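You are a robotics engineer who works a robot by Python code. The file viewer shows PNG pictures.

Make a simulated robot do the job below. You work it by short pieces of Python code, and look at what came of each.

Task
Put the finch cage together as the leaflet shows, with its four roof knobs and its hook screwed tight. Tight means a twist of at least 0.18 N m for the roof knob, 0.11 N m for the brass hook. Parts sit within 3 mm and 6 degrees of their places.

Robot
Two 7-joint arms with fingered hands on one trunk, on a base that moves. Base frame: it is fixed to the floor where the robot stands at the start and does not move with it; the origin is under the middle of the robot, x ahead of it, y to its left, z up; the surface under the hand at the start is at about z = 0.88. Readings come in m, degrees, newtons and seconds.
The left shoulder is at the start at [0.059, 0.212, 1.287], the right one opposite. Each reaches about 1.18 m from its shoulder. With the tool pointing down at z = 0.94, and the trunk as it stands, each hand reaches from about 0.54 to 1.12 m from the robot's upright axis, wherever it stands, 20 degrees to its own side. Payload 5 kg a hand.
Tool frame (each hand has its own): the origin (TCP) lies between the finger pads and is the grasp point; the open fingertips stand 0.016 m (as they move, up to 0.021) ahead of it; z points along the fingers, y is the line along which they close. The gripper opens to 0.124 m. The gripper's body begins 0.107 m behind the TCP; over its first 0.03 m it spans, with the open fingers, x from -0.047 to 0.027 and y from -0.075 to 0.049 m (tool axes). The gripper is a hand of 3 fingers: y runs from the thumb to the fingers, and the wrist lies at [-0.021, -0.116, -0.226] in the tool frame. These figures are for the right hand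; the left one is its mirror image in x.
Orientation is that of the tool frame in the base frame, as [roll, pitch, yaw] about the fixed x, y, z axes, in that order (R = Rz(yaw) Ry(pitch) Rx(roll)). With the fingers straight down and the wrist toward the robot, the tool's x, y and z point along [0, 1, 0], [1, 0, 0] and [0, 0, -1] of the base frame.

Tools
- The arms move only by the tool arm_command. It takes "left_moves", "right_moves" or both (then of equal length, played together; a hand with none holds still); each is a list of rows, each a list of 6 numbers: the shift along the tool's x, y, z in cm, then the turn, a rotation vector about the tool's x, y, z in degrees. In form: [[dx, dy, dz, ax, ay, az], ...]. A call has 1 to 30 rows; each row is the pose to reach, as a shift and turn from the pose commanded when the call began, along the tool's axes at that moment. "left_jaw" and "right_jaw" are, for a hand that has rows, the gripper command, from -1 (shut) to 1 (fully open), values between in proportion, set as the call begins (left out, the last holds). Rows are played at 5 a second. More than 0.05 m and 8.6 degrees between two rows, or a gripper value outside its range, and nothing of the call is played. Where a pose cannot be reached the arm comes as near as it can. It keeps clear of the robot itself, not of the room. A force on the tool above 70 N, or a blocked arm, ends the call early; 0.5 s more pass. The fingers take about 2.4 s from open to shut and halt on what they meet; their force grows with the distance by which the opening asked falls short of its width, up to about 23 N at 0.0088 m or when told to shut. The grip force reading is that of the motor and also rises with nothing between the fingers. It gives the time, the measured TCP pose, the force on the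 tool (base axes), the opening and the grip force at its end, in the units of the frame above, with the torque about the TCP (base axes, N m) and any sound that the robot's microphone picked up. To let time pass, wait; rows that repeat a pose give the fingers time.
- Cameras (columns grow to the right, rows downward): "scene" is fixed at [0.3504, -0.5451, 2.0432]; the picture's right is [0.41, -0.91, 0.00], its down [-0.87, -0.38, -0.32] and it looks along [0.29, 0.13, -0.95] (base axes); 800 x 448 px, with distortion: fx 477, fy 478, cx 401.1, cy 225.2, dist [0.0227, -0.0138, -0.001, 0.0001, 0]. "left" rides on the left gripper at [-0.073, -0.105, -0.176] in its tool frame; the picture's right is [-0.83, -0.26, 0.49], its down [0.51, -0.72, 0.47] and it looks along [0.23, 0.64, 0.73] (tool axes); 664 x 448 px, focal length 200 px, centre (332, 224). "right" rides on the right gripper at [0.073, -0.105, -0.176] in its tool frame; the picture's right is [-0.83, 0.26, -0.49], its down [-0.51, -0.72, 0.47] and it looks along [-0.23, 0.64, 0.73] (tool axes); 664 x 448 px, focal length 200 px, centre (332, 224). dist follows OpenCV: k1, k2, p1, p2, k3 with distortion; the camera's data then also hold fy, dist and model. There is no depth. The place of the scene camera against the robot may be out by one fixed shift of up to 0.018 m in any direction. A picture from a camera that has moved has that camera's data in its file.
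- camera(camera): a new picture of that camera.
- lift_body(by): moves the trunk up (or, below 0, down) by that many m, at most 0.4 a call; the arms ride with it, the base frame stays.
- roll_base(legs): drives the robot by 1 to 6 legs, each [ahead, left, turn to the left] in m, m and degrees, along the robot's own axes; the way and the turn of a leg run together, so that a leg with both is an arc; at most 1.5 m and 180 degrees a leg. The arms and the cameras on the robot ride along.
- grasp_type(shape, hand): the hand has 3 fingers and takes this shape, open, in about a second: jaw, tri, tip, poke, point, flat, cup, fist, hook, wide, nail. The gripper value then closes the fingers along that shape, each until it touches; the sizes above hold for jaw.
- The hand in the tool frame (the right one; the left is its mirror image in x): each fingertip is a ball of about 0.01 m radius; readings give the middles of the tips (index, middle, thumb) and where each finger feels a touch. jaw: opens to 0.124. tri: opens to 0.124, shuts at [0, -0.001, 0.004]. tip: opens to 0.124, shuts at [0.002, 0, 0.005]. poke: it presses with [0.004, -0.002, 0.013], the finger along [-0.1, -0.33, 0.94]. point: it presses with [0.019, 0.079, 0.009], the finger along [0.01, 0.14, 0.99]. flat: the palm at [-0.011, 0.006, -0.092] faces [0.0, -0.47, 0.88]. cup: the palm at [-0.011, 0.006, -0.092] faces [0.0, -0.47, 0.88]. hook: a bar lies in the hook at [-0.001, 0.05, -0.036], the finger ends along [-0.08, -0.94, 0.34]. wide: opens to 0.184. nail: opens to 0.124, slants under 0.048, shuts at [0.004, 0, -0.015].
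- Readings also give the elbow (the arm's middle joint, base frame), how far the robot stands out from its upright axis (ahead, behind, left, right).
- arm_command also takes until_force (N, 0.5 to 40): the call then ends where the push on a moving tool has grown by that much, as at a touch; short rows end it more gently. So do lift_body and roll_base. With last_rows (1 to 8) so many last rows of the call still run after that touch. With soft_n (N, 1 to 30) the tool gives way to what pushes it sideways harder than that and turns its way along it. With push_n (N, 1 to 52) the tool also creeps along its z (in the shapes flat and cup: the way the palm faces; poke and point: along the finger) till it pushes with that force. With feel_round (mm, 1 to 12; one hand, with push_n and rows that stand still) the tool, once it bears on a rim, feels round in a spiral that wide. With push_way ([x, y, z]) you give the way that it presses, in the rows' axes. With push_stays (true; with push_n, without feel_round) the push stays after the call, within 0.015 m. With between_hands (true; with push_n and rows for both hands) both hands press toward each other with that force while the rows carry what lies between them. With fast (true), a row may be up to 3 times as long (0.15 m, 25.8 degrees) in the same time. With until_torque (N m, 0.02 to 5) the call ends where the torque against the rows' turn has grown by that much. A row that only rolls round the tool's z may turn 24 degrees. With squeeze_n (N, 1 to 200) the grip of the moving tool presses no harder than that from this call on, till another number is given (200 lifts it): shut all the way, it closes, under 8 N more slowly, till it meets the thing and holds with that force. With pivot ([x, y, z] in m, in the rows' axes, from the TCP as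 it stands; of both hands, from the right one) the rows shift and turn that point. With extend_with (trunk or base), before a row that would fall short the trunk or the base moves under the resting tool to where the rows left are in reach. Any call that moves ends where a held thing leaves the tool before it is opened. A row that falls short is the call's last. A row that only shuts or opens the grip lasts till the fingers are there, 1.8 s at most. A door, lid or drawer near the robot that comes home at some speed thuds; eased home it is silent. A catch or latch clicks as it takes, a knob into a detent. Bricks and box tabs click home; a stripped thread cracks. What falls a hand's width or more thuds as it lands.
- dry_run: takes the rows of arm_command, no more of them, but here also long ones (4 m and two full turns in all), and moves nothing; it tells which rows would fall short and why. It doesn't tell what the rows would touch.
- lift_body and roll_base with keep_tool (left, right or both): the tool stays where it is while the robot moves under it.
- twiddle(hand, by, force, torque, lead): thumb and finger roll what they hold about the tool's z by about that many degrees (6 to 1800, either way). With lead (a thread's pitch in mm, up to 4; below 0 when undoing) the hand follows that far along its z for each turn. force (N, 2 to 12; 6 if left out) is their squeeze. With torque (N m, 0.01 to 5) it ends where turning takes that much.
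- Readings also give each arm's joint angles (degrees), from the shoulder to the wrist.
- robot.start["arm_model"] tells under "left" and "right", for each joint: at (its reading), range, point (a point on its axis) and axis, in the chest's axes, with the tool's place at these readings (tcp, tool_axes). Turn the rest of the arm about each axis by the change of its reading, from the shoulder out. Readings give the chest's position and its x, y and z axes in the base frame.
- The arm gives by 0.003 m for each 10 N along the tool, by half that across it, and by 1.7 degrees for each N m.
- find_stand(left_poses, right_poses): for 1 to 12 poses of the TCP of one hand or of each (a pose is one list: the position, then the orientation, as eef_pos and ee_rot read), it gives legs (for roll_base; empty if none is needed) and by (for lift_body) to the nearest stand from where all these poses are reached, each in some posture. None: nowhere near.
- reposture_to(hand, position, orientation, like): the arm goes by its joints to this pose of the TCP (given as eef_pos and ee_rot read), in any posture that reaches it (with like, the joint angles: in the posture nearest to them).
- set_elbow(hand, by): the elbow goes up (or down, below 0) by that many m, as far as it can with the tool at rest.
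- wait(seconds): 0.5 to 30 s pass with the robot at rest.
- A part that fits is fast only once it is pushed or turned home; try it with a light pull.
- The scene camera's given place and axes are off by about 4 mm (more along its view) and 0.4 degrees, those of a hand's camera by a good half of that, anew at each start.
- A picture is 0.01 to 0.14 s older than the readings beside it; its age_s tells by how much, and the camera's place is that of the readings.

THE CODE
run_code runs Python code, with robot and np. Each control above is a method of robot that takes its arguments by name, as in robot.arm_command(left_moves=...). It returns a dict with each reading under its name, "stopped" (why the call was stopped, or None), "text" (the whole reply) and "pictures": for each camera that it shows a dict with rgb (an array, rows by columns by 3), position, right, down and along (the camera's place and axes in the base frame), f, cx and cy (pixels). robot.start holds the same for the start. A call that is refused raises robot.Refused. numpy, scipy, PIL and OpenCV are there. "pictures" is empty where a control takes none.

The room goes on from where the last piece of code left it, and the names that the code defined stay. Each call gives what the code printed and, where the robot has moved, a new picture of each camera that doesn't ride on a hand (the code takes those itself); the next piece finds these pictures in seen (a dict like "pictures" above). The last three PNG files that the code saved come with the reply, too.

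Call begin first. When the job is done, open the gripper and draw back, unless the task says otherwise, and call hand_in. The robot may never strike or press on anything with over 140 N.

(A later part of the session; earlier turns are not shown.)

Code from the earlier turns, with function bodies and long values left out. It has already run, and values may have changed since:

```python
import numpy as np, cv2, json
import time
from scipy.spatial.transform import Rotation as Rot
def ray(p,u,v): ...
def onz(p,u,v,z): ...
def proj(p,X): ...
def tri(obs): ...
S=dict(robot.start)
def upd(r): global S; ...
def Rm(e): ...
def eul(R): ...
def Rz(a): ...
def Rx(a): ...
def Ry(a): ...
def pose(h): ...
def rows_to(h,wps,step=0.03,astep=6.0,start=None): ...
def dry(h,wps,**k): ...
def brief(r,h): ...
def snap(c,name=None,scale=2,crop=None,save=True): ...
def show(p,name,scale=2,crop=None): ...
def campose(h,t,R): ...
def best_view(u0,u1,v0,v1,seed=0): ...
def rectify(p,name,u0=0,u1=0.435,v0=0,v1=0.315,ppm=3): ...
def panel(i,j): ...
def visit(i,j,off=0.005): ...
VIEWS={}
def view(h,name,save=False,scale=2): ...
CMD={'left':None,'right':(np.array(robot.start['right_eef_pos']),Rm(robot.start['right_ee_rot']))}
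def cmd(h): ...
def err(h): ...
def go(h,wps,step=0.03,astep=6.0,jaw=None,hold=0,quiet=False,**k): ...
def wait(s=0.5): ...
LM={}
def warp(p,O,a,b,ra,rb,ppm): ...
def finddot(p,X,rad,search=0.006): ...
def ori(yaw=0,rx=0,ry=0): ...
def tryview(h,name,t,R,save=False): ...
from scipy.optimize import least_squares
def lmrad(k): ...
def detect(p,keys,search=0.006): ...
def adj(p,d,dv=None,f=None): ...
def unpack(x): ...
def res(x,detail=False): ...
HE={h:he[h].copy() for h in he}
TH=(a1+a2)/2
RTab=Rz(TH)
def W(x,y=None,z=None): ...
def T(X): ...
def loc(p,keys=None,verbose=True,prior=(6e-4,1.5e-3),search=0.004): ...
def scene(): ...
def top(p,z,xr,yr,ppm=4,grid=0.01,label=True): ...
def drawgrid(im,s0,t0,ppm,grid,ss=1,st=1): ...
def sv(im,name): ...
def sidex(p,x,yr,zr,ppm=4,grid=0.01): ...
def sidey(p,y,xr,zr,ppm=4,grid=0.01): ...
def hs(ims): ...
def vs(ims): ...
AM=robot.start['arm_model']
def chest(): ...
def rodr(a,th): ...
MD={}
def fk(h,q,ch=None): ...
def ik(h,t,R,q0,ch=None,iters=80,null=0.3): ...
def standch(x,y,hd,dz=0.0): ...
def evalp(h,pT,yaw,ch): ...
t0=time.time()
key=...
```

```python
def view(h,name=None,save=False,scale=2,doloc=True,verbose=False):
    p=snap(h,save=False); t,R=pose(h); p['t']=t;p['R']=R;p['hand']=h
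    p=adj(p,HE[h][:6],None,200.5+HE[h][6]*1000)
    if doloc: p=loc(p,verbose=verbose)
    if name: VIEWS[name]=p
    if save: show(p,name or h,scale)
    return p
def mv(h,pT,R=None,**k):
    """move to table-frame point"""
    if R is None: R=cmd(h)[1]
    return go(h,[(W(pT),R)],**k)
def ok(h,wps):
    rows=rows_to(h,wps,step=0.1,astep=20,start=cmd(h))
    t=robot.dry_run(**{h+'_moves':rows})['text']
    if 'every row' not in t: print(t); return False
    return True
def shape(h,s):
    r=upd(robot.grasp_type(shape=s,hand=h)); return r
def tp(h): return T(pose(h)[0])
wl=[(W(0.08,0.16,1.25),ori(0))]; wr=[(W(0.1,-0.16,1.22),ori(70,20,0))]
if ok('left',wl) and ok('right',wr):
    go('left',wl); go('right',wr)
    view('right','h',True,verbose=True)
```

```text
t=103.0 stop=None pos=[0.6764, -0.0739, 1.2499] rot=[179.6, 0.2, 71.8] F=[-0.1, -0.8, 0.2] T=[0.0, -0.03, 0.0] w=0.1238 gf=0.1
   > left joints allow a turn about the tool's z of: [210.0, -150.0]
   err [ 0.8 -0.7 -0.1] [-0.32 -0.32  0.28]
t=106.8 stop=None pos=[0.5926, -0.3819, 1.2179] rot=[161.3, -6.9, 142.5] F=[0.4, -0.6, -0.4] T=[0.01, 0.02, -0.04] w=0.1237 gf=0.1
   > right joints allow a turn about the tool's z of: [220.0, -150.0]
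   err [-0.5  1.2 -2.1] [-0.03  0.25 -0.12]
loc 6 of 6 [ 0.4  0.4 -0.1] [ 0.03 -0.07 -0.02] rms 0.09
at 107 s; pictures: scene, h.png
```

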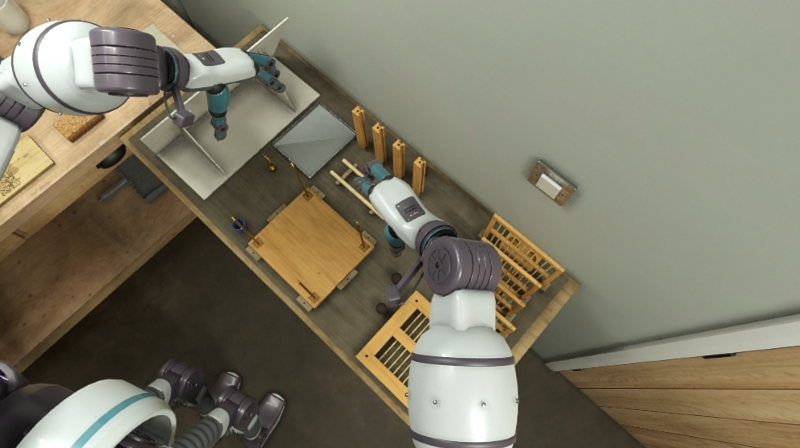

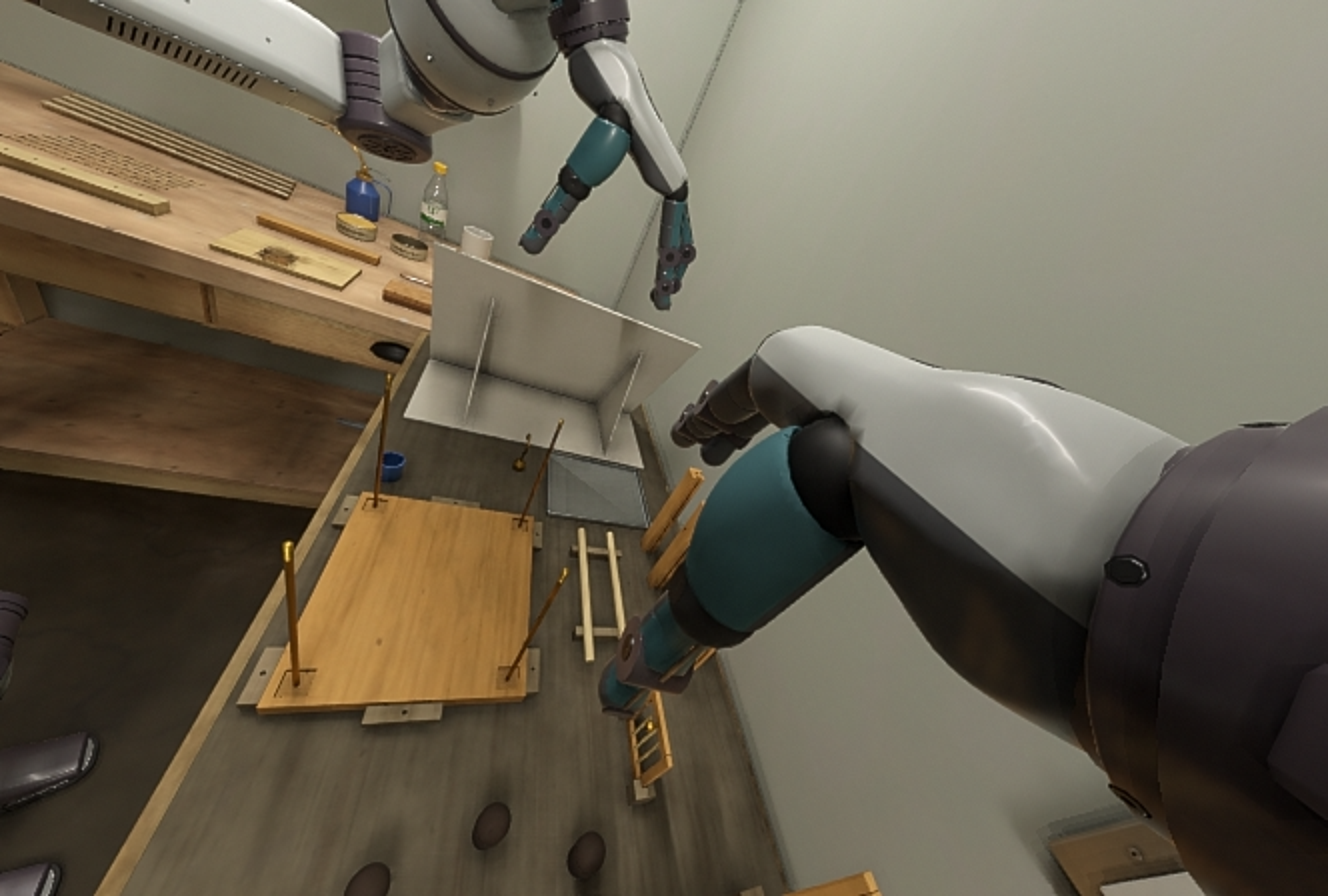

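```python
def jawv(w): return float(np.clip(w/0.124*2-1,-1,1))
def grip(h,w=None,jaw=None,n=3,quiet=True,**k):
    a={h+'_moves':[[0,0,0,0,0,0]]*n,h+'_jaw':jawv(w) if jaw is None else float(jaw)}
    r=upd(robot.arm_command(**a,**k))
    if not quiet or r['stopped']: brief(r,h)
    if r['stopped'] or 'push_n' in k: CMD[h]=None
    return r
def toolside(p,h,x=0,yr=(-0.09,0.09),zr=(-0.13,0.035),ppm=2.5):
    t,R=pose(h); im=warp(p,t+R[:,0]*x,R[:,1],R[:,2],yr,zr,ppm).copy(); drawgrid(im,yr[0],zr[0],ppm,0.01); return im
def toolfront(p,h,y=0,xr=(-0.06,0.06),zr=(-0.13,0.035),ppm=2.5):
    t,R=pose(h); im=warp(p,t+R[:,1]*y,R[:,0],R[:,2],xr,zr,ppm).copy(); drawgrid(im,xr[0],zr[0],ppm,0.01); return im
print(T(VIEWS['h']['position']))
mv('left',(0.0,-0.02,1.25),ori(0))
ims=[];ims2=[]
for s,w in [('jaw',0.02),('tri',0.02),('tip',0.02),('nail',0.024),('nail',0.006),('nail',0.04)]:
    if S['left_shape']!=s: shape('left',s)
    grip('left',w); print(s,w,S['left_gripper_width'],S['left_fingertips'],S['left_grip_force'])
    p=view('right'); ims.append(toolside(p,'left'))
    q=view('left',doloc=False); ims2.append(cv2.resize(q['rgb'][170:330,240:410],None,fx=2.6,fy=2.6,interpolation=cv2.INTER_CUBIC))
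sv(vs([hs(ims[:3]),hs(ims[3:])]),'t1'); sv(vs([hs(ims2[:3]),hs(ims2[3:])]),'t2')
```

```text
[-0.0055 -0.2871  1.3573]
t=109.5 stop=None pos=[0.542, -0.2192, 1.2486] rot=[179.6, 0.2, 71.7] F=[-1.1, -0.6, -0.6] T=[0.0, 0.0, -0.01] w=0.1238 gf=0.0
   > left joints allow a turn about the tool's z of: [230.0, -120.0]
   err [-0.6 -0.6 -1.4] [-0.32 -0.32  0.18]
jaw 0.02 0.0197 [[-0.008, 0.0191, 0.0049], [0.0149, 0.0208, 0.0044], [-0.0001, -0.021, 0.0036]] 0.0
tri 0.02 0.02 [[-0.0116, 0.02, 0.0053], [0.0132, 0.0187, 0.0037], [-0.0005, -0.0212, 0.0043]] 0.0
tip 0.02 0.0199 [[-0.0019, 0.0192, 0.0049], [0.0132, -0.0036, -0.0571], [0.0011, -0.0213, 0.0031]] 0.0
nail 0.024 0.0255 [[-0.0049, 0.0213, -0.0148], [0.0139, -0.0041, -0.0563], [-0.0028, -0.0228, -0.0161]] 0.1
nail 0.006 0.0071 [[-0.0064, 0.0126, -0.0149], [0.0124, -0.0046, -0.0574], [-0.0034, -0.0139, -0.0161]] 0.2
nail 0.04 0.0395 [[-0.0039, 0.03, -0.0135], [0.0124, -0.0046, -0.0574], [-0.0032, -0.0307, -0.0166]] 0.0
at 128 s; pictures: scene, t1.png, t2.png
```

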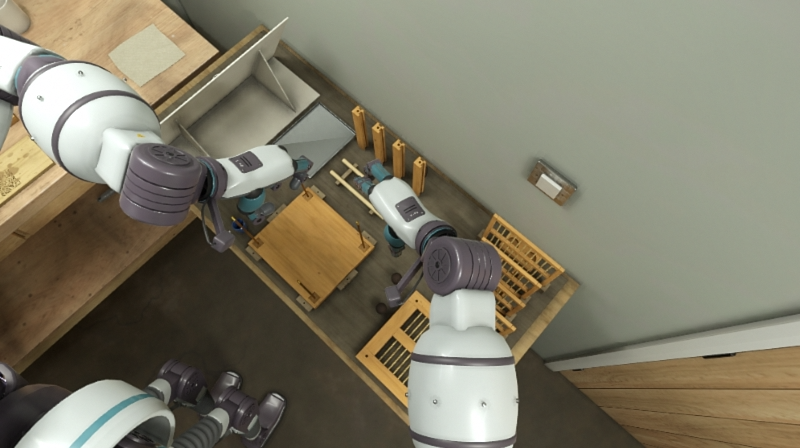

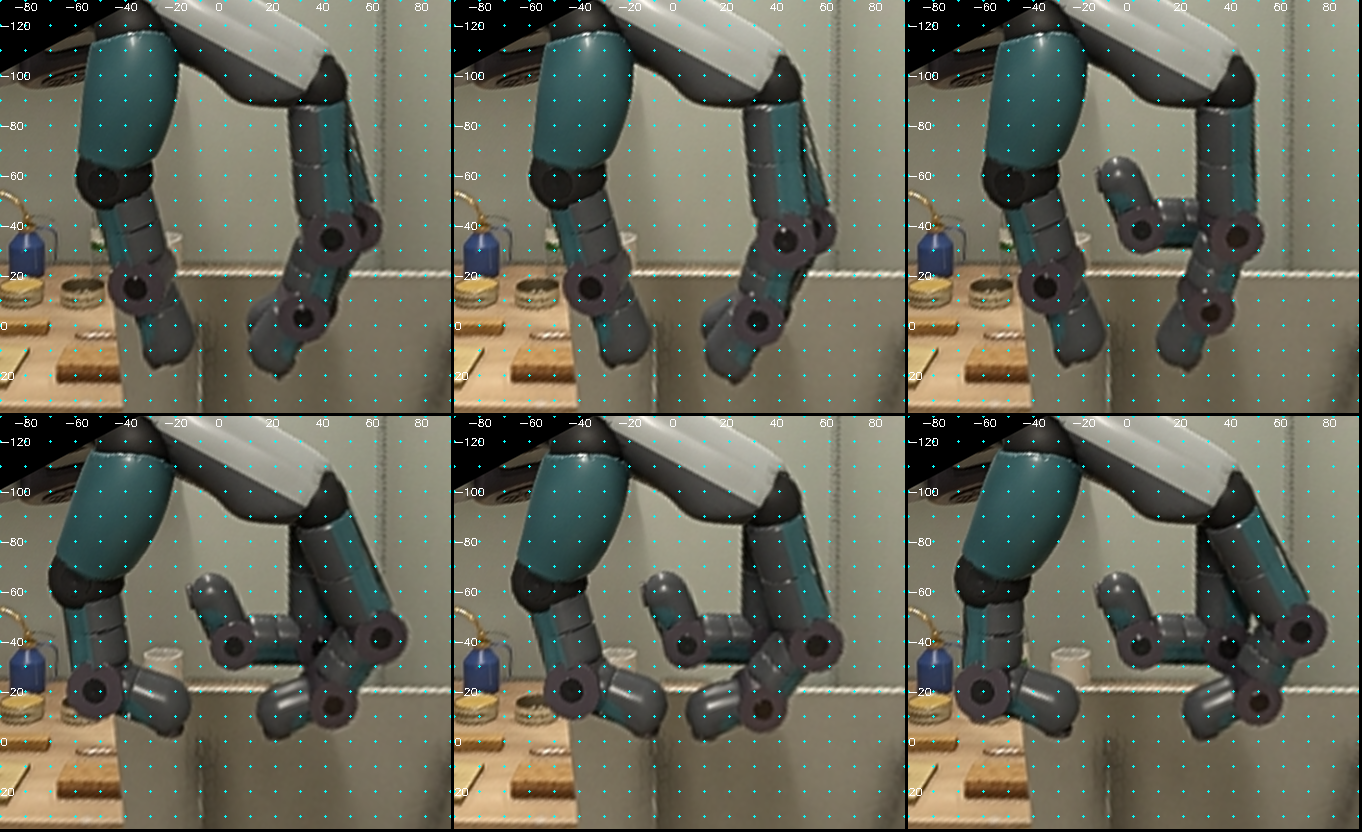

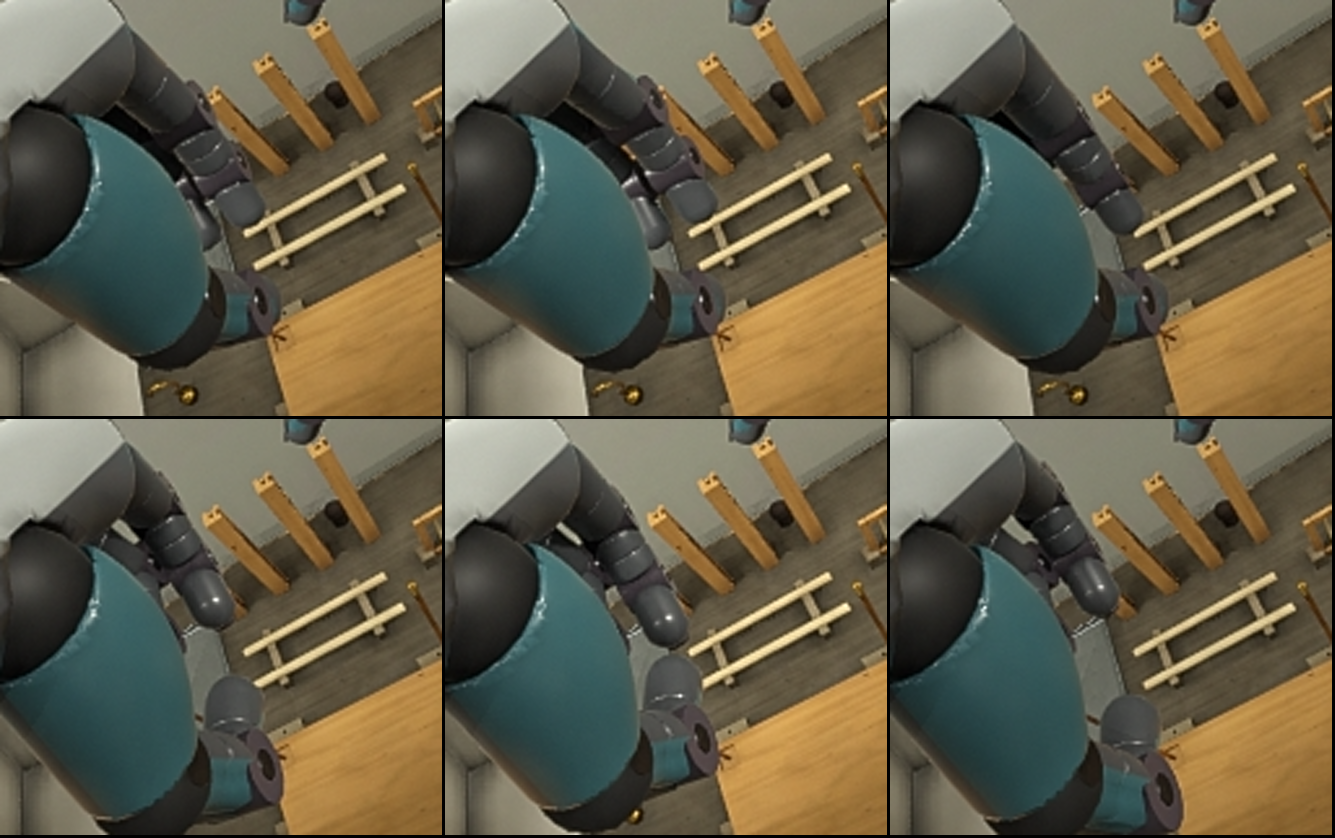

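```python
def lim(h,q):
    lo,hi=MD[h]['rng'].T; return int(np.argmin(np.minimum(q-lo,hi-q)))+1
def table(h,st,pts,yaws):
    ch=standch(*st)
    for n,p in pts:
        o=[]
        for y in yaws:
            sc,q,pp=evalp(h,p,y,ch); o.append(f'{y}:{int(sc)}(j{lim(h,q)},ez{pp[3][2]:.2f})')
        print('  ',h,n,' '.join(o))
pts=[('P1',(0.287,0.1,1.05)),('P4hi',(0.287,-0.095,1.27)),('P4',(0.287,-0.095,1.05)),('NLhi',(-0.085,0.1,1.27)),('NRhi',(-0.085,-0.1,1.27)),('NRlo',(-0.085,-0.1,1.06)),('FRhi',(0.085,-0.1,1.27)),('FRlo',(0.085,-0.1,1.06))]
for st in [(-0.584,0.015,18.5,0.08),(-0.63,0,0,0.08),(-0.63,0,18.5,0.08)]:
    print(st); table('right',st,pts,[-90,0,90,180])
```

```text
(-0.584, 0.015, 18.5, 0.08)
   right P1 -90:2(j6,ez1.35) 0:35(j6,ez1.27) 90:46(j6,ez1.25) 180:-10(j6,ez1.32)
   right P4hi -90:2(j6,ez1.53) 0:27(j6,ez1.35) 90:25(j6,ez1.33) 180:-29(j6,ez1.51)
   right P4 -90:2(j6,ez1.34) 0:41(j6,ez1.26) 90:39(j6,ez1.24) 180:1(j6,ez1.33)
   right NLhi -90:3(j6,ez1.59) 0:3(j4,ez1.65) 90:12(j4,ez1.25) 180:12(j6,ez1.37)
   right NRhi -90:0(j7,ez1.72) 0:-96(j4,ez1.33) 90:9(j4,ez1.31) 180:18(j5,ez1.56)
   right NRlo -90:5(j7,ez1.42) 0:-119(j4,ez0.95) 90:7(j4,ez1.33) 180:21(j4,ez1.49)
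   right FRhi -90:6(j2,ez1.65) 0:13(j4,ez1.58) 90:33(j4,ez1.48) 180:12(j6,ez1.56)
   right FRlo -90:1(j7,ez1.40) 0:11(j4,ez1.05) 90:31(j4,ez1.45) 180:15(j2,ez1.47)
(-0.63, 0, 0, 0.08)
   right P1 -90:-31(j2,ez1.32) 0:34(j2,ez1.28) 90:24(j2,ez1.28) 180:-127(j4,ez1.35)
   right P4hi -90:0(j6,ez1.47) 0:37(j6,ez1.40) 90:22(j6,ez1.38) 180:-129(j6,ez1.46)
   right P4 -90:4(j2,ez1.17) 0:47(j6,ez1.27) 90:35(j6,ez1.27) 180:-79(j4,ez1.34)
   right NLhi -90:2(j7,ez1.69) 0:18(j4,ez1.52) 90:29(j4,ez1.29) 180:11(j6,ez1.44)
   right NRhi -90:3(j7,ez1.66) 0:6(j4,ez1.36) 90:23(j4,ez1.27) 180:6(j6,ez1.44)
   right NRlo -90:-42(j7,ez1.45) 0:4(j4,ez1.04) 90:22(j4,ez1.15) 180:14(j6,ez1.32)
   right FRhi -90:9(j6,ez1.60) 0:27(j6,ez1.41) 90:33(j6,ez1.34) 180:1(j6,ez1.50)
   right FRlo -90:8(j6,ez1.42) 0:28(j4,ez1.22) 90:45(j6,ez1.25) 180:8(j6,ez1.35)
(-0.63, 0, 18.5, 0.08)
   right P1 -90:0(j6,ez1.31) 0:38(j6,ez1.27) 90:44(j6,ez1.25) 180:-50(j6,ez1.34)
   right P4hi -90:2(j6,ez1.51) 0:29(j6,ez1.36) 90:23(j6,ez1.34) 180:-172(j6,ez1.44)
   right P4 -90:1(j6,ez1.31) 0:43(j6,ez1.26) 90:37(j6,ez1.25) 180:-39(j6,ez1.32)
   right NLhi -90:0(j7,ez1.58) 0:9(j4,ez1.49) 90:19(j4,ez1.24) 180:10(j6,ez1.39)
   right NRhi -90:1(j7,ez1.70) 0:-27(j4,ez1.32) 90:15(j4,ez1.26) 180:18(j5,ez1.55)
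   right NRlo -90:0(j7,ez1.42) 0:-40(j4,ez0.95) 90:13(j4,ez1.21) 180:20(j2,ez1.48)
   right FRhi -90:4(j2,ez1.63) 0:19(j4,ez1.57) 90:33(j5,ez1.49) 180:9(j6,ez1.55)
   right FRlo -90:5(j7,ez1.51) 0:18(j4,ez1.20) 90:39(j4,ez1.20) 180:11(j2,ez1.46)
at 128 s; pictures: none, as the robot has not moved
```

```python
def lift(by,**k):
    r=upd(robot.lift_body(by=by,**k)); CMD['left']=CMD['right']=None; print('lift',r['stopped'],r['chest position'],r['trunk travel left (down, up)'],tp('left'),tp('right')); return r
def roll(legs,**k):
    r=upd(robot.roll_base(legs=legs,**k)); CMD['left']=CMD['right']=None
    b=r['robot x, y, heading']; print('roll',r['stopped'],b,T([b[0],b[1],0]),b[2]-TH,tp('left'),tp('right')); return r
shape('left','jaw')
mv('left',(-0.02,0.27,1.27),ori(-10),quiet=True)
mv('right',(0.1,-0.12,1.22),ori(30),quiet=True)
print(T(S['left_elbow']),T(S['right_elbow']))
lift(0.06)
roll([[-0.04,0,-8.5]])
print(T(S['left_elbow']),T(S['right_elbow']),S['chest position'],S['chest axes'])
for h in ['left','right']:
    p=view(h,h,save=(h=='right'),verbose=True)
p=loc(scene())
```

```text
[-0.3646  0.6534  1.3281] [-0.2636 -0.5344  1.5209]
lift None [0.0092, -0.0002, 1.3582] [-0.537, 0.027] [-0.016   0.2705  1.3286] [ 0.1007 -0.12    1.2783]
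roll None [-0.0409, 0.0028, -8.8] [-0.6236  0.005   0.    ] 9.678378926702475 [-0.0287  0.1708  1.3308] [ 0.0294 -0.2319  1.2794]
[-0.3015  0.5618  1.3127] [-0.3925 -0.5848  1.5858] [-0.036, 0.0017, 1.359] [[0.9635, -0.1465, -0.2242], [0.1504, 0.9886, 0.0002], [0.2216, -0.0339, 0.9745]]
loc 11 of 11 [-0.5 -1.2 -0.4] [ 0.01  0.02 -0.01] rms 0.12
loc 13 of 13 [ 0.6  0.2 -0.8] [ 0.02 -0.03 -0.04] rms 0.1
loc 7 of 7 [-0.   0.1 -0.1] [-0.01 -0.01  0.  ] rms 0.14
at 138 s; pictures: scene, right.png
```

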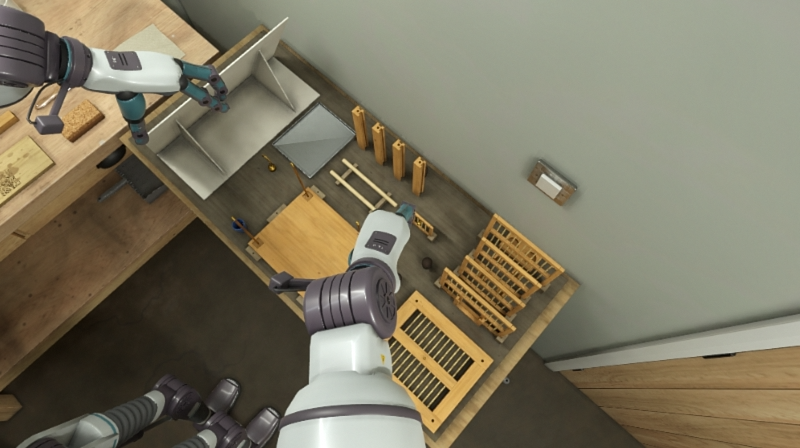

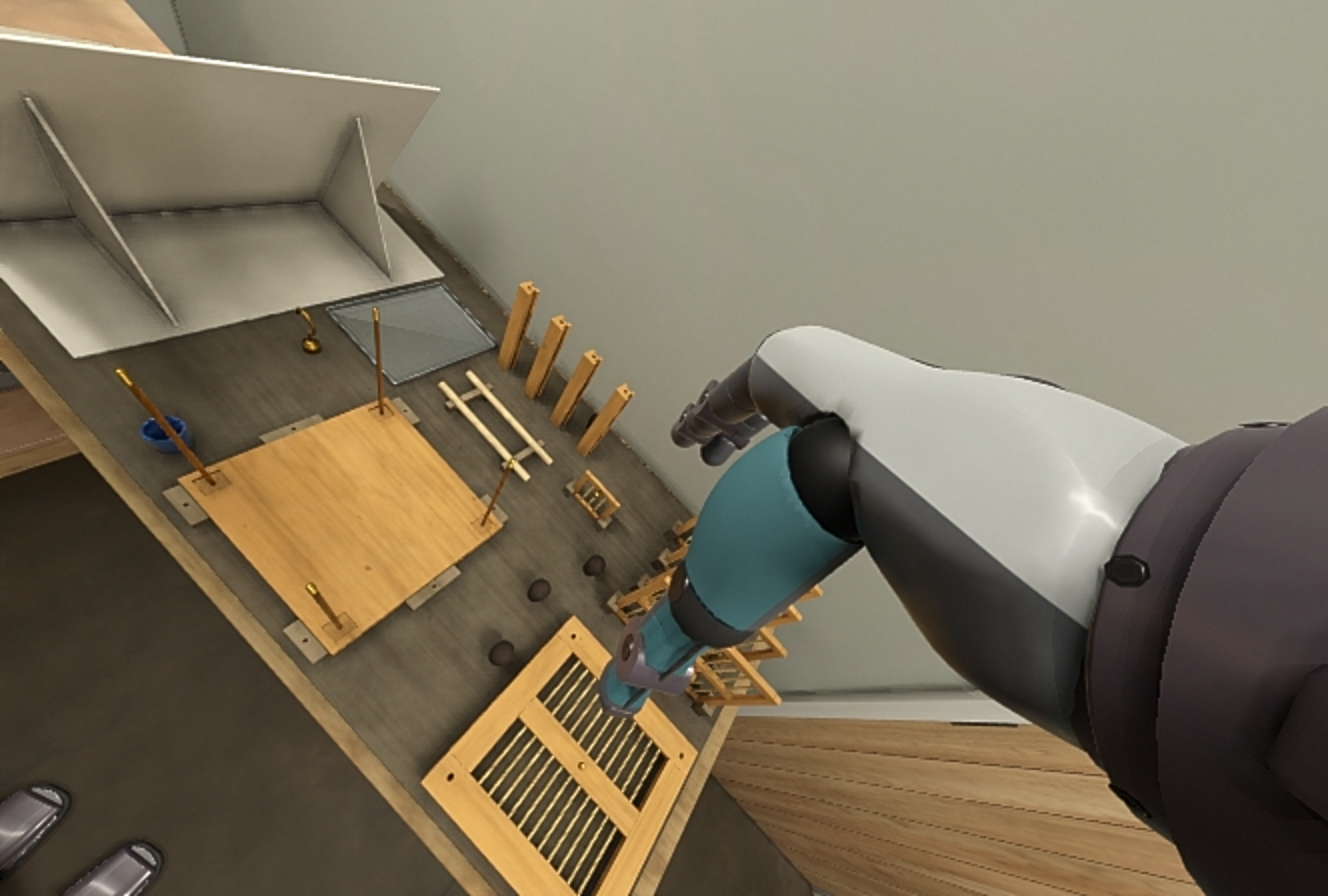

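```python
for a,b,c in [((623,267),(548,204),(741,245)),((688,335),(618,257),(793,288))]:
    X_,e=tri([(VIEWS['Rn'],a[0]/2,a[1]/2),(VIEWS['Ro'],b[0]/2,b[1]/2),(VIEWS['Rm'],c[0]/2,c[1]/2)]);print('switch screw',T(X_),e)
def camR(p): return np.stack([p['right'],p['down'],p['along']],1)
MT={}
for h in ['left','right']:
    vv=[p for n,p in VIEWS.items() if p['hand']==h and 't' in p]
    cs=np.array([p['R'].T@(p['position']-p['t']) for p in vv]); Ms=Rot.from_matrix([p['R'].T@camR(p) for p in vv])
    MT[h]=(cs.mean(0),Ms.mean().as_matrix()); print(h,len(vv),cs.mean(0),cs.std(0),np.degrees((Ms*Ms.mean().inv()).as_rotvec()).std(0))
def tcp_of(p):
    c,M=MT[p['hand']]; R=camR(p)@M.T; return p['position']-R@c,R
def rvd(R): return np.degrees(Rot.from_matrix(R).as_rotvec())
def true_pose(h):
    p=view(h); VIEWS['last_'+h]=p
    t,R=tcp_of(p); return t,R,p
def servo(h,t,R,tol=0.0005,atol=0.15,n=4,verbose=True,step=0.01,**k):
    """correct the commanded pose till the camera-derived TCP is at t,R (base frame)"""
    for i in range(n+1):
        tm,Rm_,p=true_pose(h); e=t-tm; ea=rvd(R@Rm_.T)
        if verbose: print('  servo',i,p.get('nloc'),np.round(e@RTab*1000,1),np.round(ea@RTab,2))
        if (np.linalg.norm(e)<tol and np.linalg.norm(ea)<atol) or i==n: break
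        tc,Rc=cmd(h); go(h,[(tc+e,R@Rm_.T@Rc)],quiet=True,hold=2,step=step,**k)
    return tm,Rm_,p
shape('right','tri'); grip('right',0.046)
print(S['right_fingertips'])
w=[(W(0.2,-0.095,1.16),ori(0)),(W(0.287,-0.0946,1.10),ori(0))]
if ok('right',w):
    go('right',w,hold=2); servo('right',*w[-1]); show(VIEWS['last_right'],'r')
print(T(S['right_elbow']),S['right_joint angles'])
```

```text
switch screw [ 0.3715 -0.3167  1.1912] [0.5, 1.3, 0.8]
switch screw [ 0.3619 -0.3812  1.1966] [0.2, 0.7, 0.5]
left 14 [-0.0738 -0.1048 -0.1756] [0.0011 0.0009 0.0009] [0.0755 0.0611 0.0684]
right 16 [ 0.0741 -0.1047 -0.1735] [0.0008 0.0012 0.0006] [0.0641 0.0765 0.0839]
[[0.0123, 0.033, 0.0053], [-0.0126, 0.0315, 0.0051], [-0.0001, -0.034, 0.0036]]
t=147.7 stop=None pos=[0.7923, -0.3791, 1.1011] rot=[-180.0, 0.0, 71.8] F=[-0.2, 0.5, -0.3] T=[-0.01, 0.02, -0.02] w=0.0455 gf=0.0
   > left_mean force: [0.07, -0.33, 0.22]
   > right_mean force: [0.32, -0.3, 0.16]
   > right joints allow a turn about the tool's z of: [30.0, -80.0]
   err [1.1 1.2 1.1] [0.   0.   0.28]
  servo 0 4 [ 0.1 -0.8 -0.2] [-0.14 -0.08 -0.35]
  servo 1 4 [ 0.   0.2 -0.1] [-0.11 -0.06  0.17]
  servo 2 4 [ 0.   0.2 -0.1] [0.3  0.29 0.24]
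  servo 3 4 [-0.   0.1 -0.9] [-0.09 -0.07  0.18]
  servo 4 4 [ 0.1 -0.  -0.2] [-0.07 -0.03 -0.28]
[-0.1427 -0.3801  1.4948] [-53.2, 145.5, 46.4, 82.5, 77.8, -43.5, 67.2]
at 152 s; pictures: scene, r.png
```

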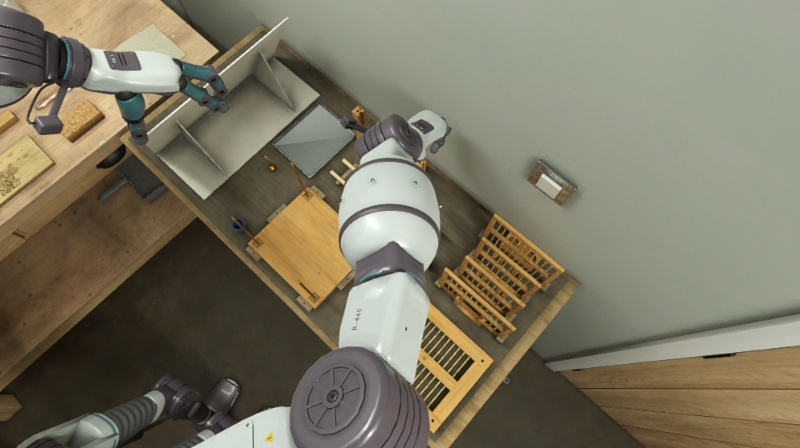

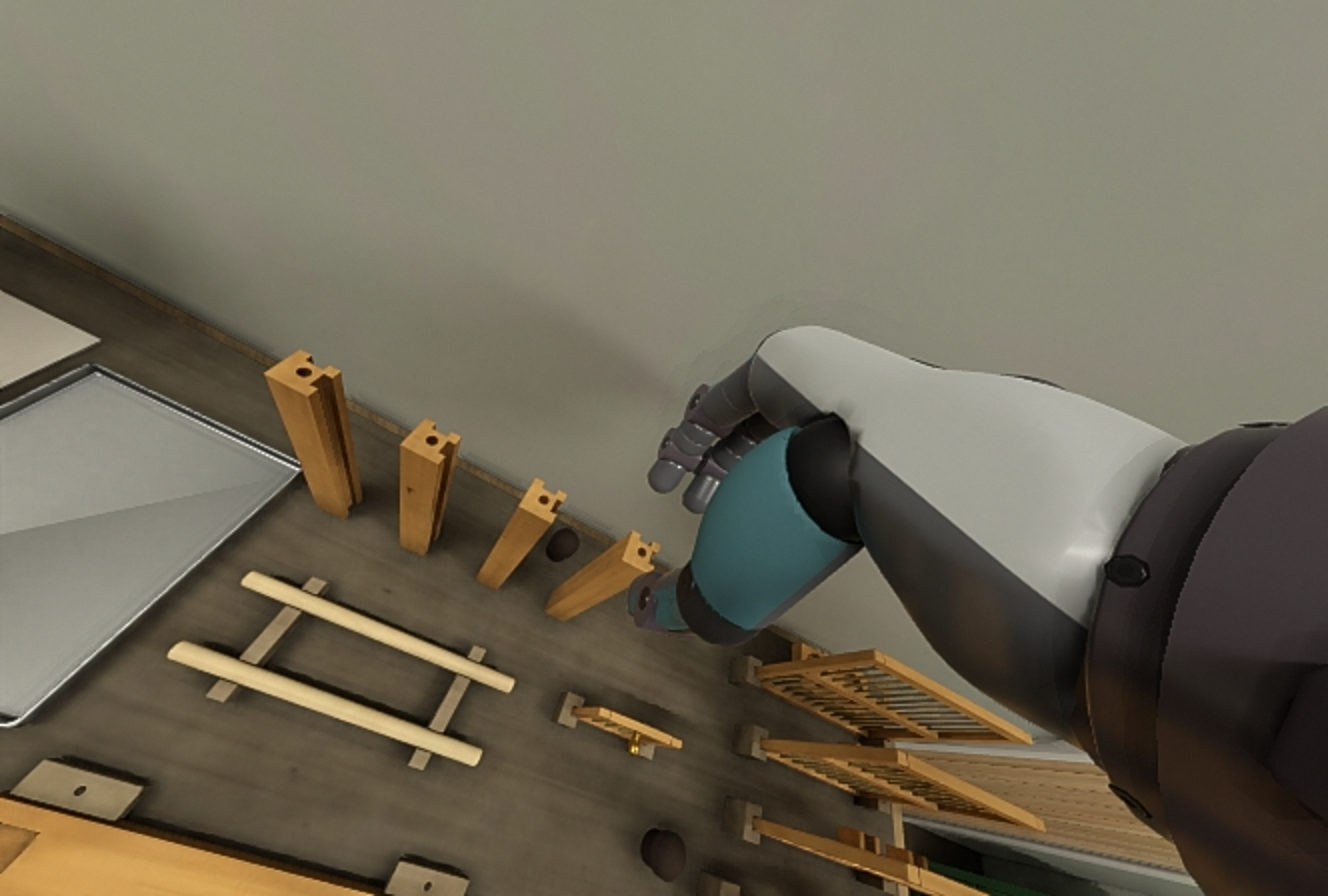

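```python
def elbow(h,by):
    r=upd(robot.set_elbow(hand=h,by=by)); print('elbow',r['stopped'],T(r[h+'_elbow']),r[h+'_joint angles'],err(h)); return r
p=VIEWS['last_right']; VIEWS['Rp']=p
for a,b in [((643,195),(553,140)),((744,297),(655,214)),((668,384),(612,301)),((591,303),(524,244)),((697,294),(619,219)),((654,353),(597,278))]:
    X_,e=tri([(VIEWS['Rn'],a[0]/2,a[1]/2),(VIEWS['Ro'],b[0]/2,b[1]/2)]);print('switch',T(X_),e)
mv('right',(0.25,-0.095,1.15),ori(0),quiet=True)
elbow('right',-0.2)
sv(vs([top(VIEWS[n],0.895,(0.3,0.4),(-0.2,0.15),ppm=3.5) for n in ['Rp','Ll','left0']]),'t1')
```

```text
switch [ 0.3742 -0.3062  1.2332] [0.0, 0.0]
switch [ 0.3741 -0.3907  1.2347] [0.6, 0.6]
switch [ 0.3447 -0.3942  1.1712] [0.5, 0.5]
switch [ 0.3742 -0.3057  1.1471] [0.0, 0.0]
switch [ 0.3565 -0.3715  1.2241] [0.3, 0.3]
switch [ 0.3353 -0.3772  1.1877] [0.8, 0.8]
elbow None [-0.1531 -0.4489  1.4174] [-66.0, 134.9, 76.4, 90.0, 65.5, -64.0, 62.3] (array([0.3, 1.8, 0.6]), array([0.03, 0.09, 0.28]))
at 157 s; pictures: scene, t1.png
```

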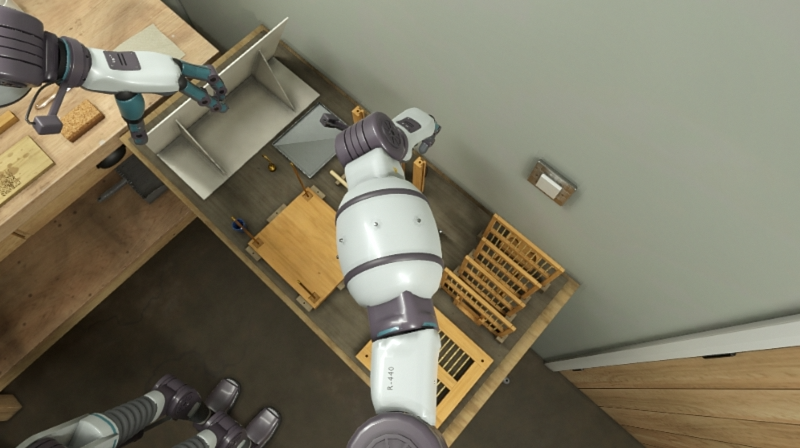

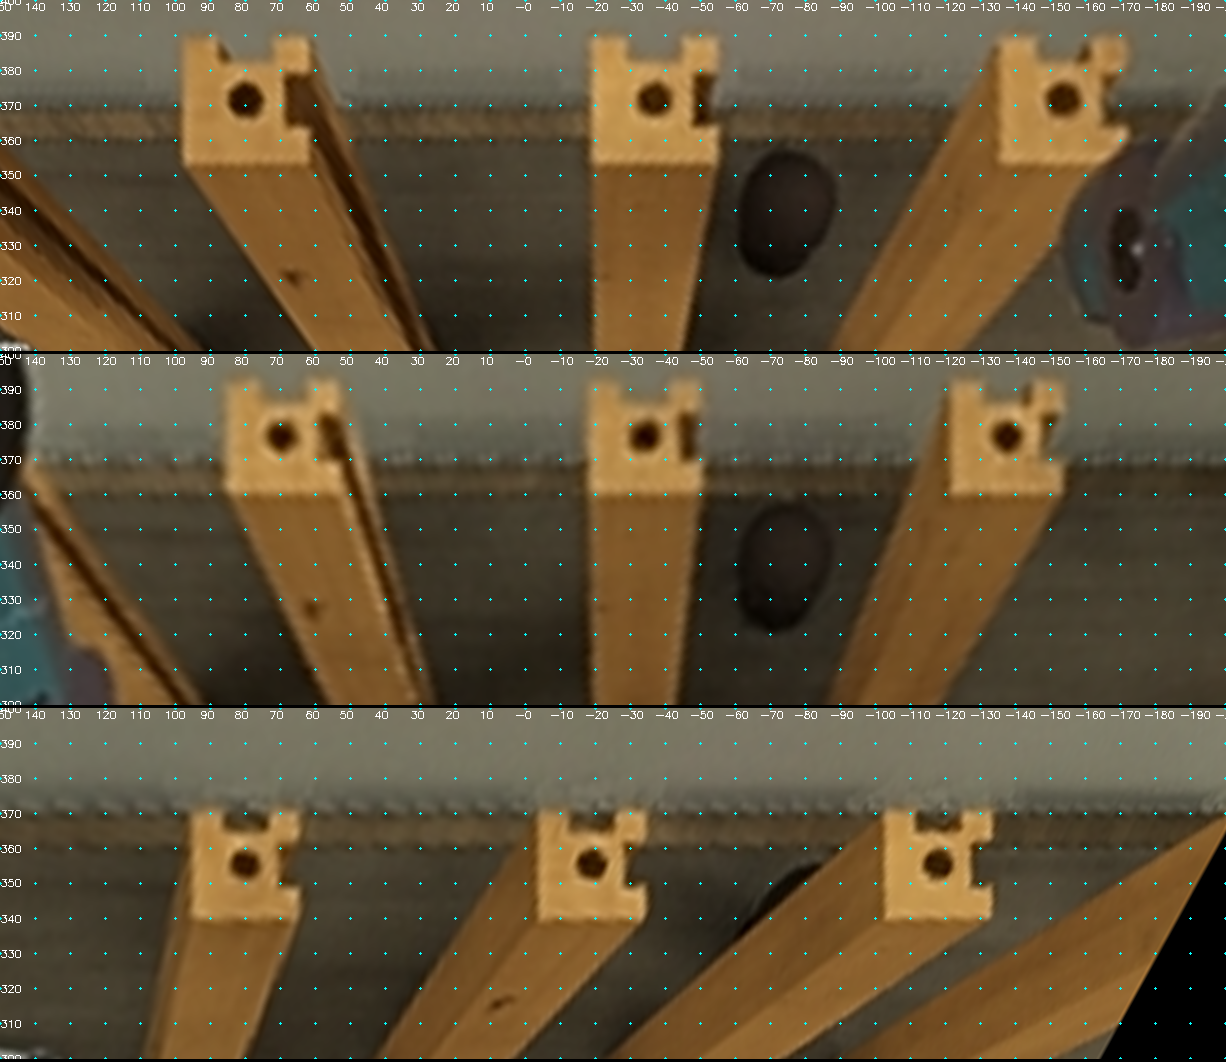

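```python
def ikT(h,pT,R,q0=[85,35,-50,100,65,-85,40],**k):
    q,er,mg,pts=ik(h,W(pT),R,q0,**k); return q,er,mg,pts
for pT,y in [((0.05,-0.2,1.3),0),((0.287,-0.095,1.055),0),((0.287,-0.095,1.055),90),((0.085,0.1,1.27),0),((-0.085,0.1,1.27),0),((-0.085,-0.1,1.27),90),((0.085,-0.1,1.27),180),((0.085,-0.1,1.06),180)]:
    q,er,mg,pts=ikT('right',pT,ori(y),q0=[85,35,-50,100,65,-85,40-y*0.8]); print(pT,y,q.round(0),round(er,4),round(mg),T(pts[3]).round(2))
def repost(h,pT,R,like=None):
    k={} if like is None else dict(like=[float(x) for x in like])
    r=upd(robot.reposture_to(hand=h,position=[float(x) for x in W(pT)],orientation=[float(x) for x in eul(R)],**k))
    CMD[h]=(W(pT),R); brief(r,h); print(r[h+'_joint angles'],T(r[h+'_elbow']),err(h)); return r
mv('right',(0.05,-0.2,1.3),ori(0),quiet=True)
q,er,mg,pts=ikT('right',(0.05,-0.2,1.3),ori(0))
print(S['right_joint angles'],q)
```

```text
(0.05, -0.2, 1.3) 0 [114.  68. -80. 120.  71. -87.  60.] 0.0 24 [-0.28 -0.59  1.4 ]
(0.287, -0.095, 1.055) 0 [ 93.  42. -83.  82.  53. -66.  56.] 0.0 49 [-0.14 -0.43  1.29]
(0.287, -0.095, 1.055) 90 [ 92.  32. -73.  46. 110. -77. -71.] 0.0 38 [-0.11 -0.35  1.28]
(0.085, 0.1, 1.27) 0 [ 125.   32. -100.  105.   71.  -82.   84.] 0.0 33 [-0.13 -0.35  1.5 ]
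(-0.085, 0.1, 1.27) 0 [ 132.   32. -100.  127.   77.  -88.  104.] 0.0 17 [-0.16 -0.36  1.55]
(-0.085, -0.1, 1.27) 90 [ 90.  64. -55. 121. 112. -79. -23.] 0.0 23 [-0.26 -0.57  1.32]
(0.085, -0.1, 1.27) 180 [ 128.   33. -116.   72.  140. -112. -132.] 0.0 3 [-0.14 -0.36  1.52]
(0.085, -0.1, 1.06) 180 [ 109.   35. -109.   74.  126. -102. -133.] 0.0 13 [-0.12 -0.37  1.38]
[-34.9, 113.7, 62.7, 119.6, 77.4, -74.4, 63.1] [113.2882  67.8428 -79.6799 119.8424  71.0438 -87.4936  60.2645]
at 162 s; pictures: scene
```

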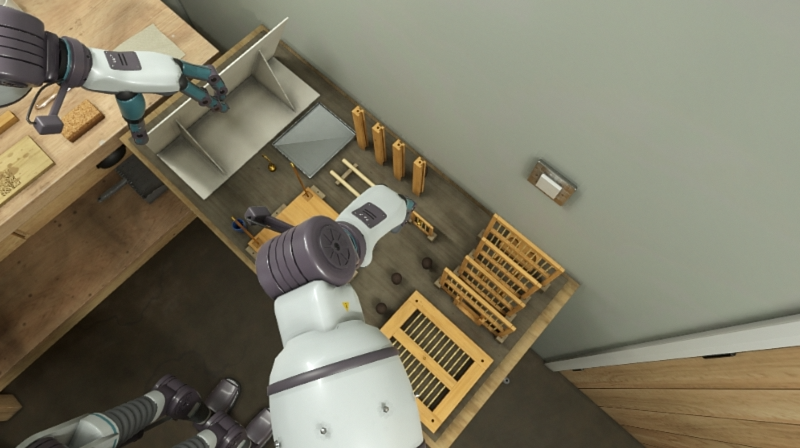

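```python
q0=np.array(S['right_joint angles'])
for s_ in np.linspace(0,1,6):
    t,R,pts,_=fk('right',q0+(q-q0)*s_); print(T(t).round(3),T(pts[3]).round(2))
repost('right',(0.05,-0.2,1.3),ori(0),like=q)
```

```text
[ 0.051 -0.203  1.301] [-0.32 -0.59  1.49]
[ 0.034 -0.347  1.318] [-0.41 -0.64  1.48]
[ 0.014 -0.406  1.289] [-0.46 -0.66  1.41]
[ 0.02  -0.37   1.255] [-0.43 -0.66  1.34]
[ 0.04  -0.278  1.259] [-0.35 -0.63  1.33]
[ 0.05 -0.2   1.3 ] [-0.28 -0.59  1.4 ]
t=172.9 stop=None pos=[0.5319, -0.4056, 1.2999] rot=[179.8, 0.0, 71.4] F=[-0.5, 0.1, 0.3] T=[0.02, 0.02, 0.05] w=0.0455 gf=0.1
[110.5, 67.6, -74.8, 120.0, 70.4, -89.4, 59.8] [-0.2754 -0.5836  1.3895] (array([-1.1, -0.4, -0.1]), array([-0.06, -0.19, -0.12]))
at 173 s; pictures: scene
```

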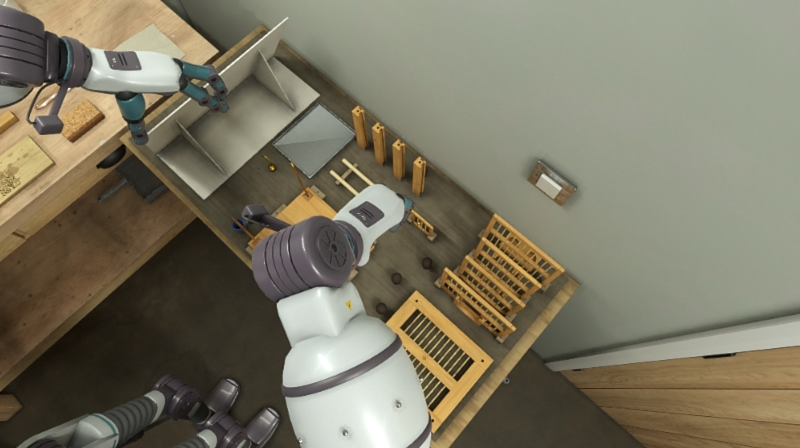

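```python
from scipy.ndimage import map_coordinates,gaussian_filter1d
def box(x0,x1,y0,y1,z0,z1): return np.array([[x0,y0,z0],[x1,y1,z1]],float)/1000
def box_samples(boxes,ds=0.004):
    pts=[];dirs=[];nn=[]
    for b in boxes:
        for a in range(3):
            o=[i for i in range(3) if i!=a]; Ln=b[1,a]-b[0,a]; n=max(1,int(Ln/ds))
            for s0 in(0,1):
                for s1 in(0,1):
                    for t in (np.arange(n)+0.5)/n*(Ln-0.003)+0.0015:
                        p=np.zeros(3);p[a]=b[0,a]+t;p[o[0]]=b[s0,o[0]];p[o[1]]=b[s1,o[1]]
                        d=np.zeros(3);d[a]=1;n0=np.zeros(3);n0[o[0]]=2*s0-1;n1=np.zeros(3);n1[o[1]]=2*s1-1
                        # skip edges that lie against another box
                        if any(((p+e*3e-4>c[0]-1e-6)&(p+e*3e-4<c[1]+1e-6)).all() for c in boxes if c is not b for e in(n0-n1*0.3,n1-n0*0.3)): continue
                        pts.append(p);dirs.append(d);nn.append((n0,n1))
    return np.array(pts),np.array(dirs),np.array(nn)
def occluded(c,pts,boxes):
    D=pts-c; occ=np.zeros(len(pts),bool)
    for b in boxes:
        with np.errstate(divide='ignore',invalid='ignore'):
            t0=(b[0]+2e-4-c)/D;t1=(b[1]-2e-4-c)/D
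        tn=np.minimum(t0,t1).max(1);tf=np.maximum(t0,t1).min(1)
        occ|=(tn<tf)&(tn<0.999)&(tf>0)
    return occ
class Model:
    def __init__(s,boxes,ds=0.004,keep=None,extra=()):
        s.boxes=boxes; s.p,s.d,s.n=box_samples(boxes,ds); s.extra=list(extra)
        if keep is not None:
            m=keep(s.p,s.d); s.p,s.d,s.n=s.p[m],s.d[m],s.n[m]
    def vis(s,cam,t,R):
        c=R.T@(cam['position']-t); v=c-s.p; v/=np.linalg.norm(v,axis=1)[:,None]
        f=np.einsum('nkj,nj->nk',s.n,v)
        m=(f.max(1)>0.02)&~occluded(c,s.p,s.boxes+s.extra)
        X=s.p@R.T+t; m&=((X-cam['position'])@cam['along'])>0.02
        uv=proj(cam,X); H,Wd=cam['rgb'].shape[:2]; m&=(uv[:,0]>4)&(uv[:,0]<Wd-4)&(uv[:,1]>4)&(uv[:,1]<H-4)
        return m,f
def iswood(c): return (c[...,0]>1.45*c[...,2]+4)&(c[...,0]>1.1*c[...,1])&(c[...,0]>45)
def edge_obs(M,cam,t,R,rng=2.5,need=iswood,minG=6,sil_only=False):
    m,f=M.vis(cam,t,R)
    if sil_only: m&=f.min(1)<0
    idx=np.where(m)[0]
    if len(idx)==0: return idx,np.zeros((0,2)),np.zeros((0,2)),np.zeros(0)
    X=M.p[idx]@R.T+t; uv=proj(cam,X); tg=proj(cam,X+M.d[idx]@R.T*1e-3)-uv; tg/=np.linalg.norm(tg,axis=1)[:,None]; nr=np.stack([-tg[:,1],tg[:,0]],1)
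    ss=np.arange(-rng-1.5,rng+1.51,0.25); img=cam['rgb'].astype(np.float32)
    prof=0
    for o in(-0.7,0,0.7):
        q=uv[:,None]+nr[:,None]*ss[None,:,None]+tg[:,None]*o-0.5
        prof=prof+np.stack([map_coordinates(img[...,c],[q[...,1],q[...,0]],order=1,mode='nearest') for c in range(3)],-1)/3
    g=np.linalg.norm(gaussian_filter1d(prof,2,axis=1,order=1),axis=2)*4
    w=np.exp(-0.5*(ss/(rng*0.9))**2)*(np.abs(ss)<=rng)
    pk=np.zeros_like(g,bool); pk[:,1:-1]=(g[:,1:-1]>=g[:,:-2])&(g[:,1:-1]>=g[:,2:])
    j=(g*w*pk).argmax(1).clip(6,len(ss)-7); i=np.arange(len(idx))
    dj=0.5*(g[i,j-1]-g[i,j+1])/(g[i,j-1]-2*g[i,j]+g[i,j+1]-1e-9)
    off=ss[j]+np.clip(dj,-1,1)*0.25; G=g[i,j]*pk[i,j]*(w[j]>0)
    good=G>minG
    if need is not None: good&=need(prof[i,j-5])|need(prof[i,j+5])
    return idx[good],(uv+nr*off[:,None])[good],nr[good],np.minimum(G[good]/30,1)
def fit(M,cams,t,R,prior=(0.003,2.0),rngs=(3,2,1.2,1.0),verbose=True,sig=0.25,fix=None,**k):
    t0,R0=t.copy(),R.copy(); x=np.zeros(6)
    pr=np.r_[np.ones(3)*prior[0],np.radians(np.ones(3)*prior[1])]
    def ps(x): return t0+R0@x[:3],R0@Rot.from_rotvec(x[3:]).as_matrix()
    for rng in rngs:
        t,R=ps(x); ob=[edge_obs(M,c,t,R,rng,**k) for c in cams]
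        def f(x):
            t,R=ps(x)
            return np.concatenate([((proj(c,M.p[o[0]]@R.T+t)-o[1])*o[2]).sum(1)*o[3]/sig for c,o in zip(cams,ob) if len(o[0])]+[x/pr])
        s=least_squares(f,x,loss='cauchy',x_scale=1e-3); x=s.x
    t,R=ps(x); cov=np.linalg.inv(s.jac.T@s.jac)
    if verbose: print('  fit n',[len(o[0]) for o in ob],'med',round(float(np.median(np.abs(s.fun[:-6])))*sig,2) if len(s.fun)>6 else None,'d',np.round(x[:3]*1000,1),np.round(np.degrees(x[3:]),2),'sd',np.round(np.sqrt(np.diag(cov))[:3]*1000,2),np.round(np.degrees(np.sqrt(np.diag(cov))[3:]),2))
    fit.ob=ob
    return t,R
def overlay(cam,items,scale=6,pad=14,ob=None,pts=(),crop=None,maxw=1400):
    uvs=[]
    for M,t,R in items:
        m,_=M.vis(cam,t,R); uvs.append(proj(cam,M.p[m]@R.T+t) if m.any() else np.zeros((0,2)))
    ex_=[proj(cam,np.array(pts))] if len(pts) else []
    al=np.concatenate(uvs+ex_); H,Wd=cam['rgb'].shape[:2]
    x0,y0=np.maximum(al.min(0)-pad,0).astype(int);x1,y1=np.minimum(al.max(0)+pad,[Wd,H]).astype(int)
    if crop: x0,y0,x1,y1=crop
    scale=min(scale,maxw/(x1-x0),1000/(y1-y0))
    im=cv2.resize(cam['rgb'][y0:y1,x0:x1],None,fx=scale,fy=scale,interpolation=cv2.INTER_CUBIC)
    for uv in uvs:
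        for u,v in uv: cv2.circle(im,(int((u-x0)*scale*16),int((v-y0)*scale*16)),16,(0,255,255),-1,cv2.LINE_AA,4)
    if ob is not None:
        for u,v in ob[1]: cv2.circle(im,(int((u-x0)*scale*16),int((v-y0)*scale*16)),10,(255,0,0),-1,cv2.LINE_AA,4)
    for e in ex_:
        for u,v in e: cv2.drawMarker(im,(int((u-x0)*scale),int((v-y0)*scale)),(255,0,255),cv2.MARKER_CROSS,9,1)
    return im
# post frame: origin at the bottom centre, grooves on +x and -y
POST=Model([box(-10,10,-10,10,0,168)],ds=0.003,keep=lambda p,d: ~((d[:,2]==0)&(((p[:,0]>0.0099)&(np.abs(p[:,1])<0.005))|((p[:,1]<-0.0099)&(np.abs(p[:,0])<0.005)))))
ZT=0.8953
PP={}
for k in ['P1','P2','P3','P4']:
    t=LM[k].copy();t[2]=ZT
    t,R=fit(POST,[VIEWS[n] for n in ['Rp','Ll','Rn','Ro','left0','Rd']],t,RTab,rngs=(1.5,1)); PP[k]=(t,R); print(k,T(t),rvd(RTab.T@R))
sv(overlay(VIEWS['Rp'],[(POST,*PP[k]) for k in PP]),'t1')
w=[(W(0.25,-0.095,1.16),ori(0)),(W(0.287,-0.0946,1.10),ori(0))]
if ok('right',w): go('right',w,hold=2); print(S['right_joint angles'])
```

```text
fit n [175, 88, 158, 34, 189, 185] med 0.09 d [ 0.4 -0.3  0. ] [-0.03 -0.06  0.36] sd [0.08 0.07 0.11] [0.04 0.04 0.15]
P1 [0.2874 0.0997 0.8953] [-0.0286 -0.0587  0.3594]
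  fit n [171, 191, 140, 124, 194, 154] med 0.08 d [ 0.2 -0.4 -0.1] [-0.11 -0.06  0.19] sd [0.06 0.05 0.11] [0.03 0.03 0.16]
P2 [0.2874 0.0346 0.8952] [-0.11   -0.0558  0.1906]
  fit n [134, 134, 138, 169, 196, 192] med 0.09 d [ 0.1 -0.3 -0. ] [-0.07 -0.02  0.21] sd [0.06 0.05 0.08] [0.02 0.03 0.17]
P3 [ 0.2874 -0.0301  0.8953] [-0.068  -0.0237  0.2134]
  fit n [185, 190, 158, 150, 146, 134] med 0.07 d [ 0.2 -0.3 -0.1] [-0.05 -0.01  0.23] sd [0.05 0.05 0.1 ] [0.03 0.03 0.16]
P4 [ 0.2873 -0.0949  0.8952] [-0.0451 -0.0065  0.2291]
t=178.8 stop=None pos=[0.7905, -0.3794, 1.1002] rot=[-179.9, 0.0, 71.5] F=[-0.5, -0.4, 0.4] T=[0.04, 0.02, -0.01] w=0.0455 gf=0.2
   > left_mean force: [-0.19, 0.23, -0.23]
   > right_mean force: [0.24, -0.08, -0.19]
   > right joints allow a turn about the tool's z of: [120.0, -110.0]
   err [-0.7  0.9  0.2] [ 0.03  0.09 -0.02]
[96.5, 42.8, -83.3, 83.0, 55.5, -68.6, 55.0]
at 179 s; pictures: scene, t1.png
```

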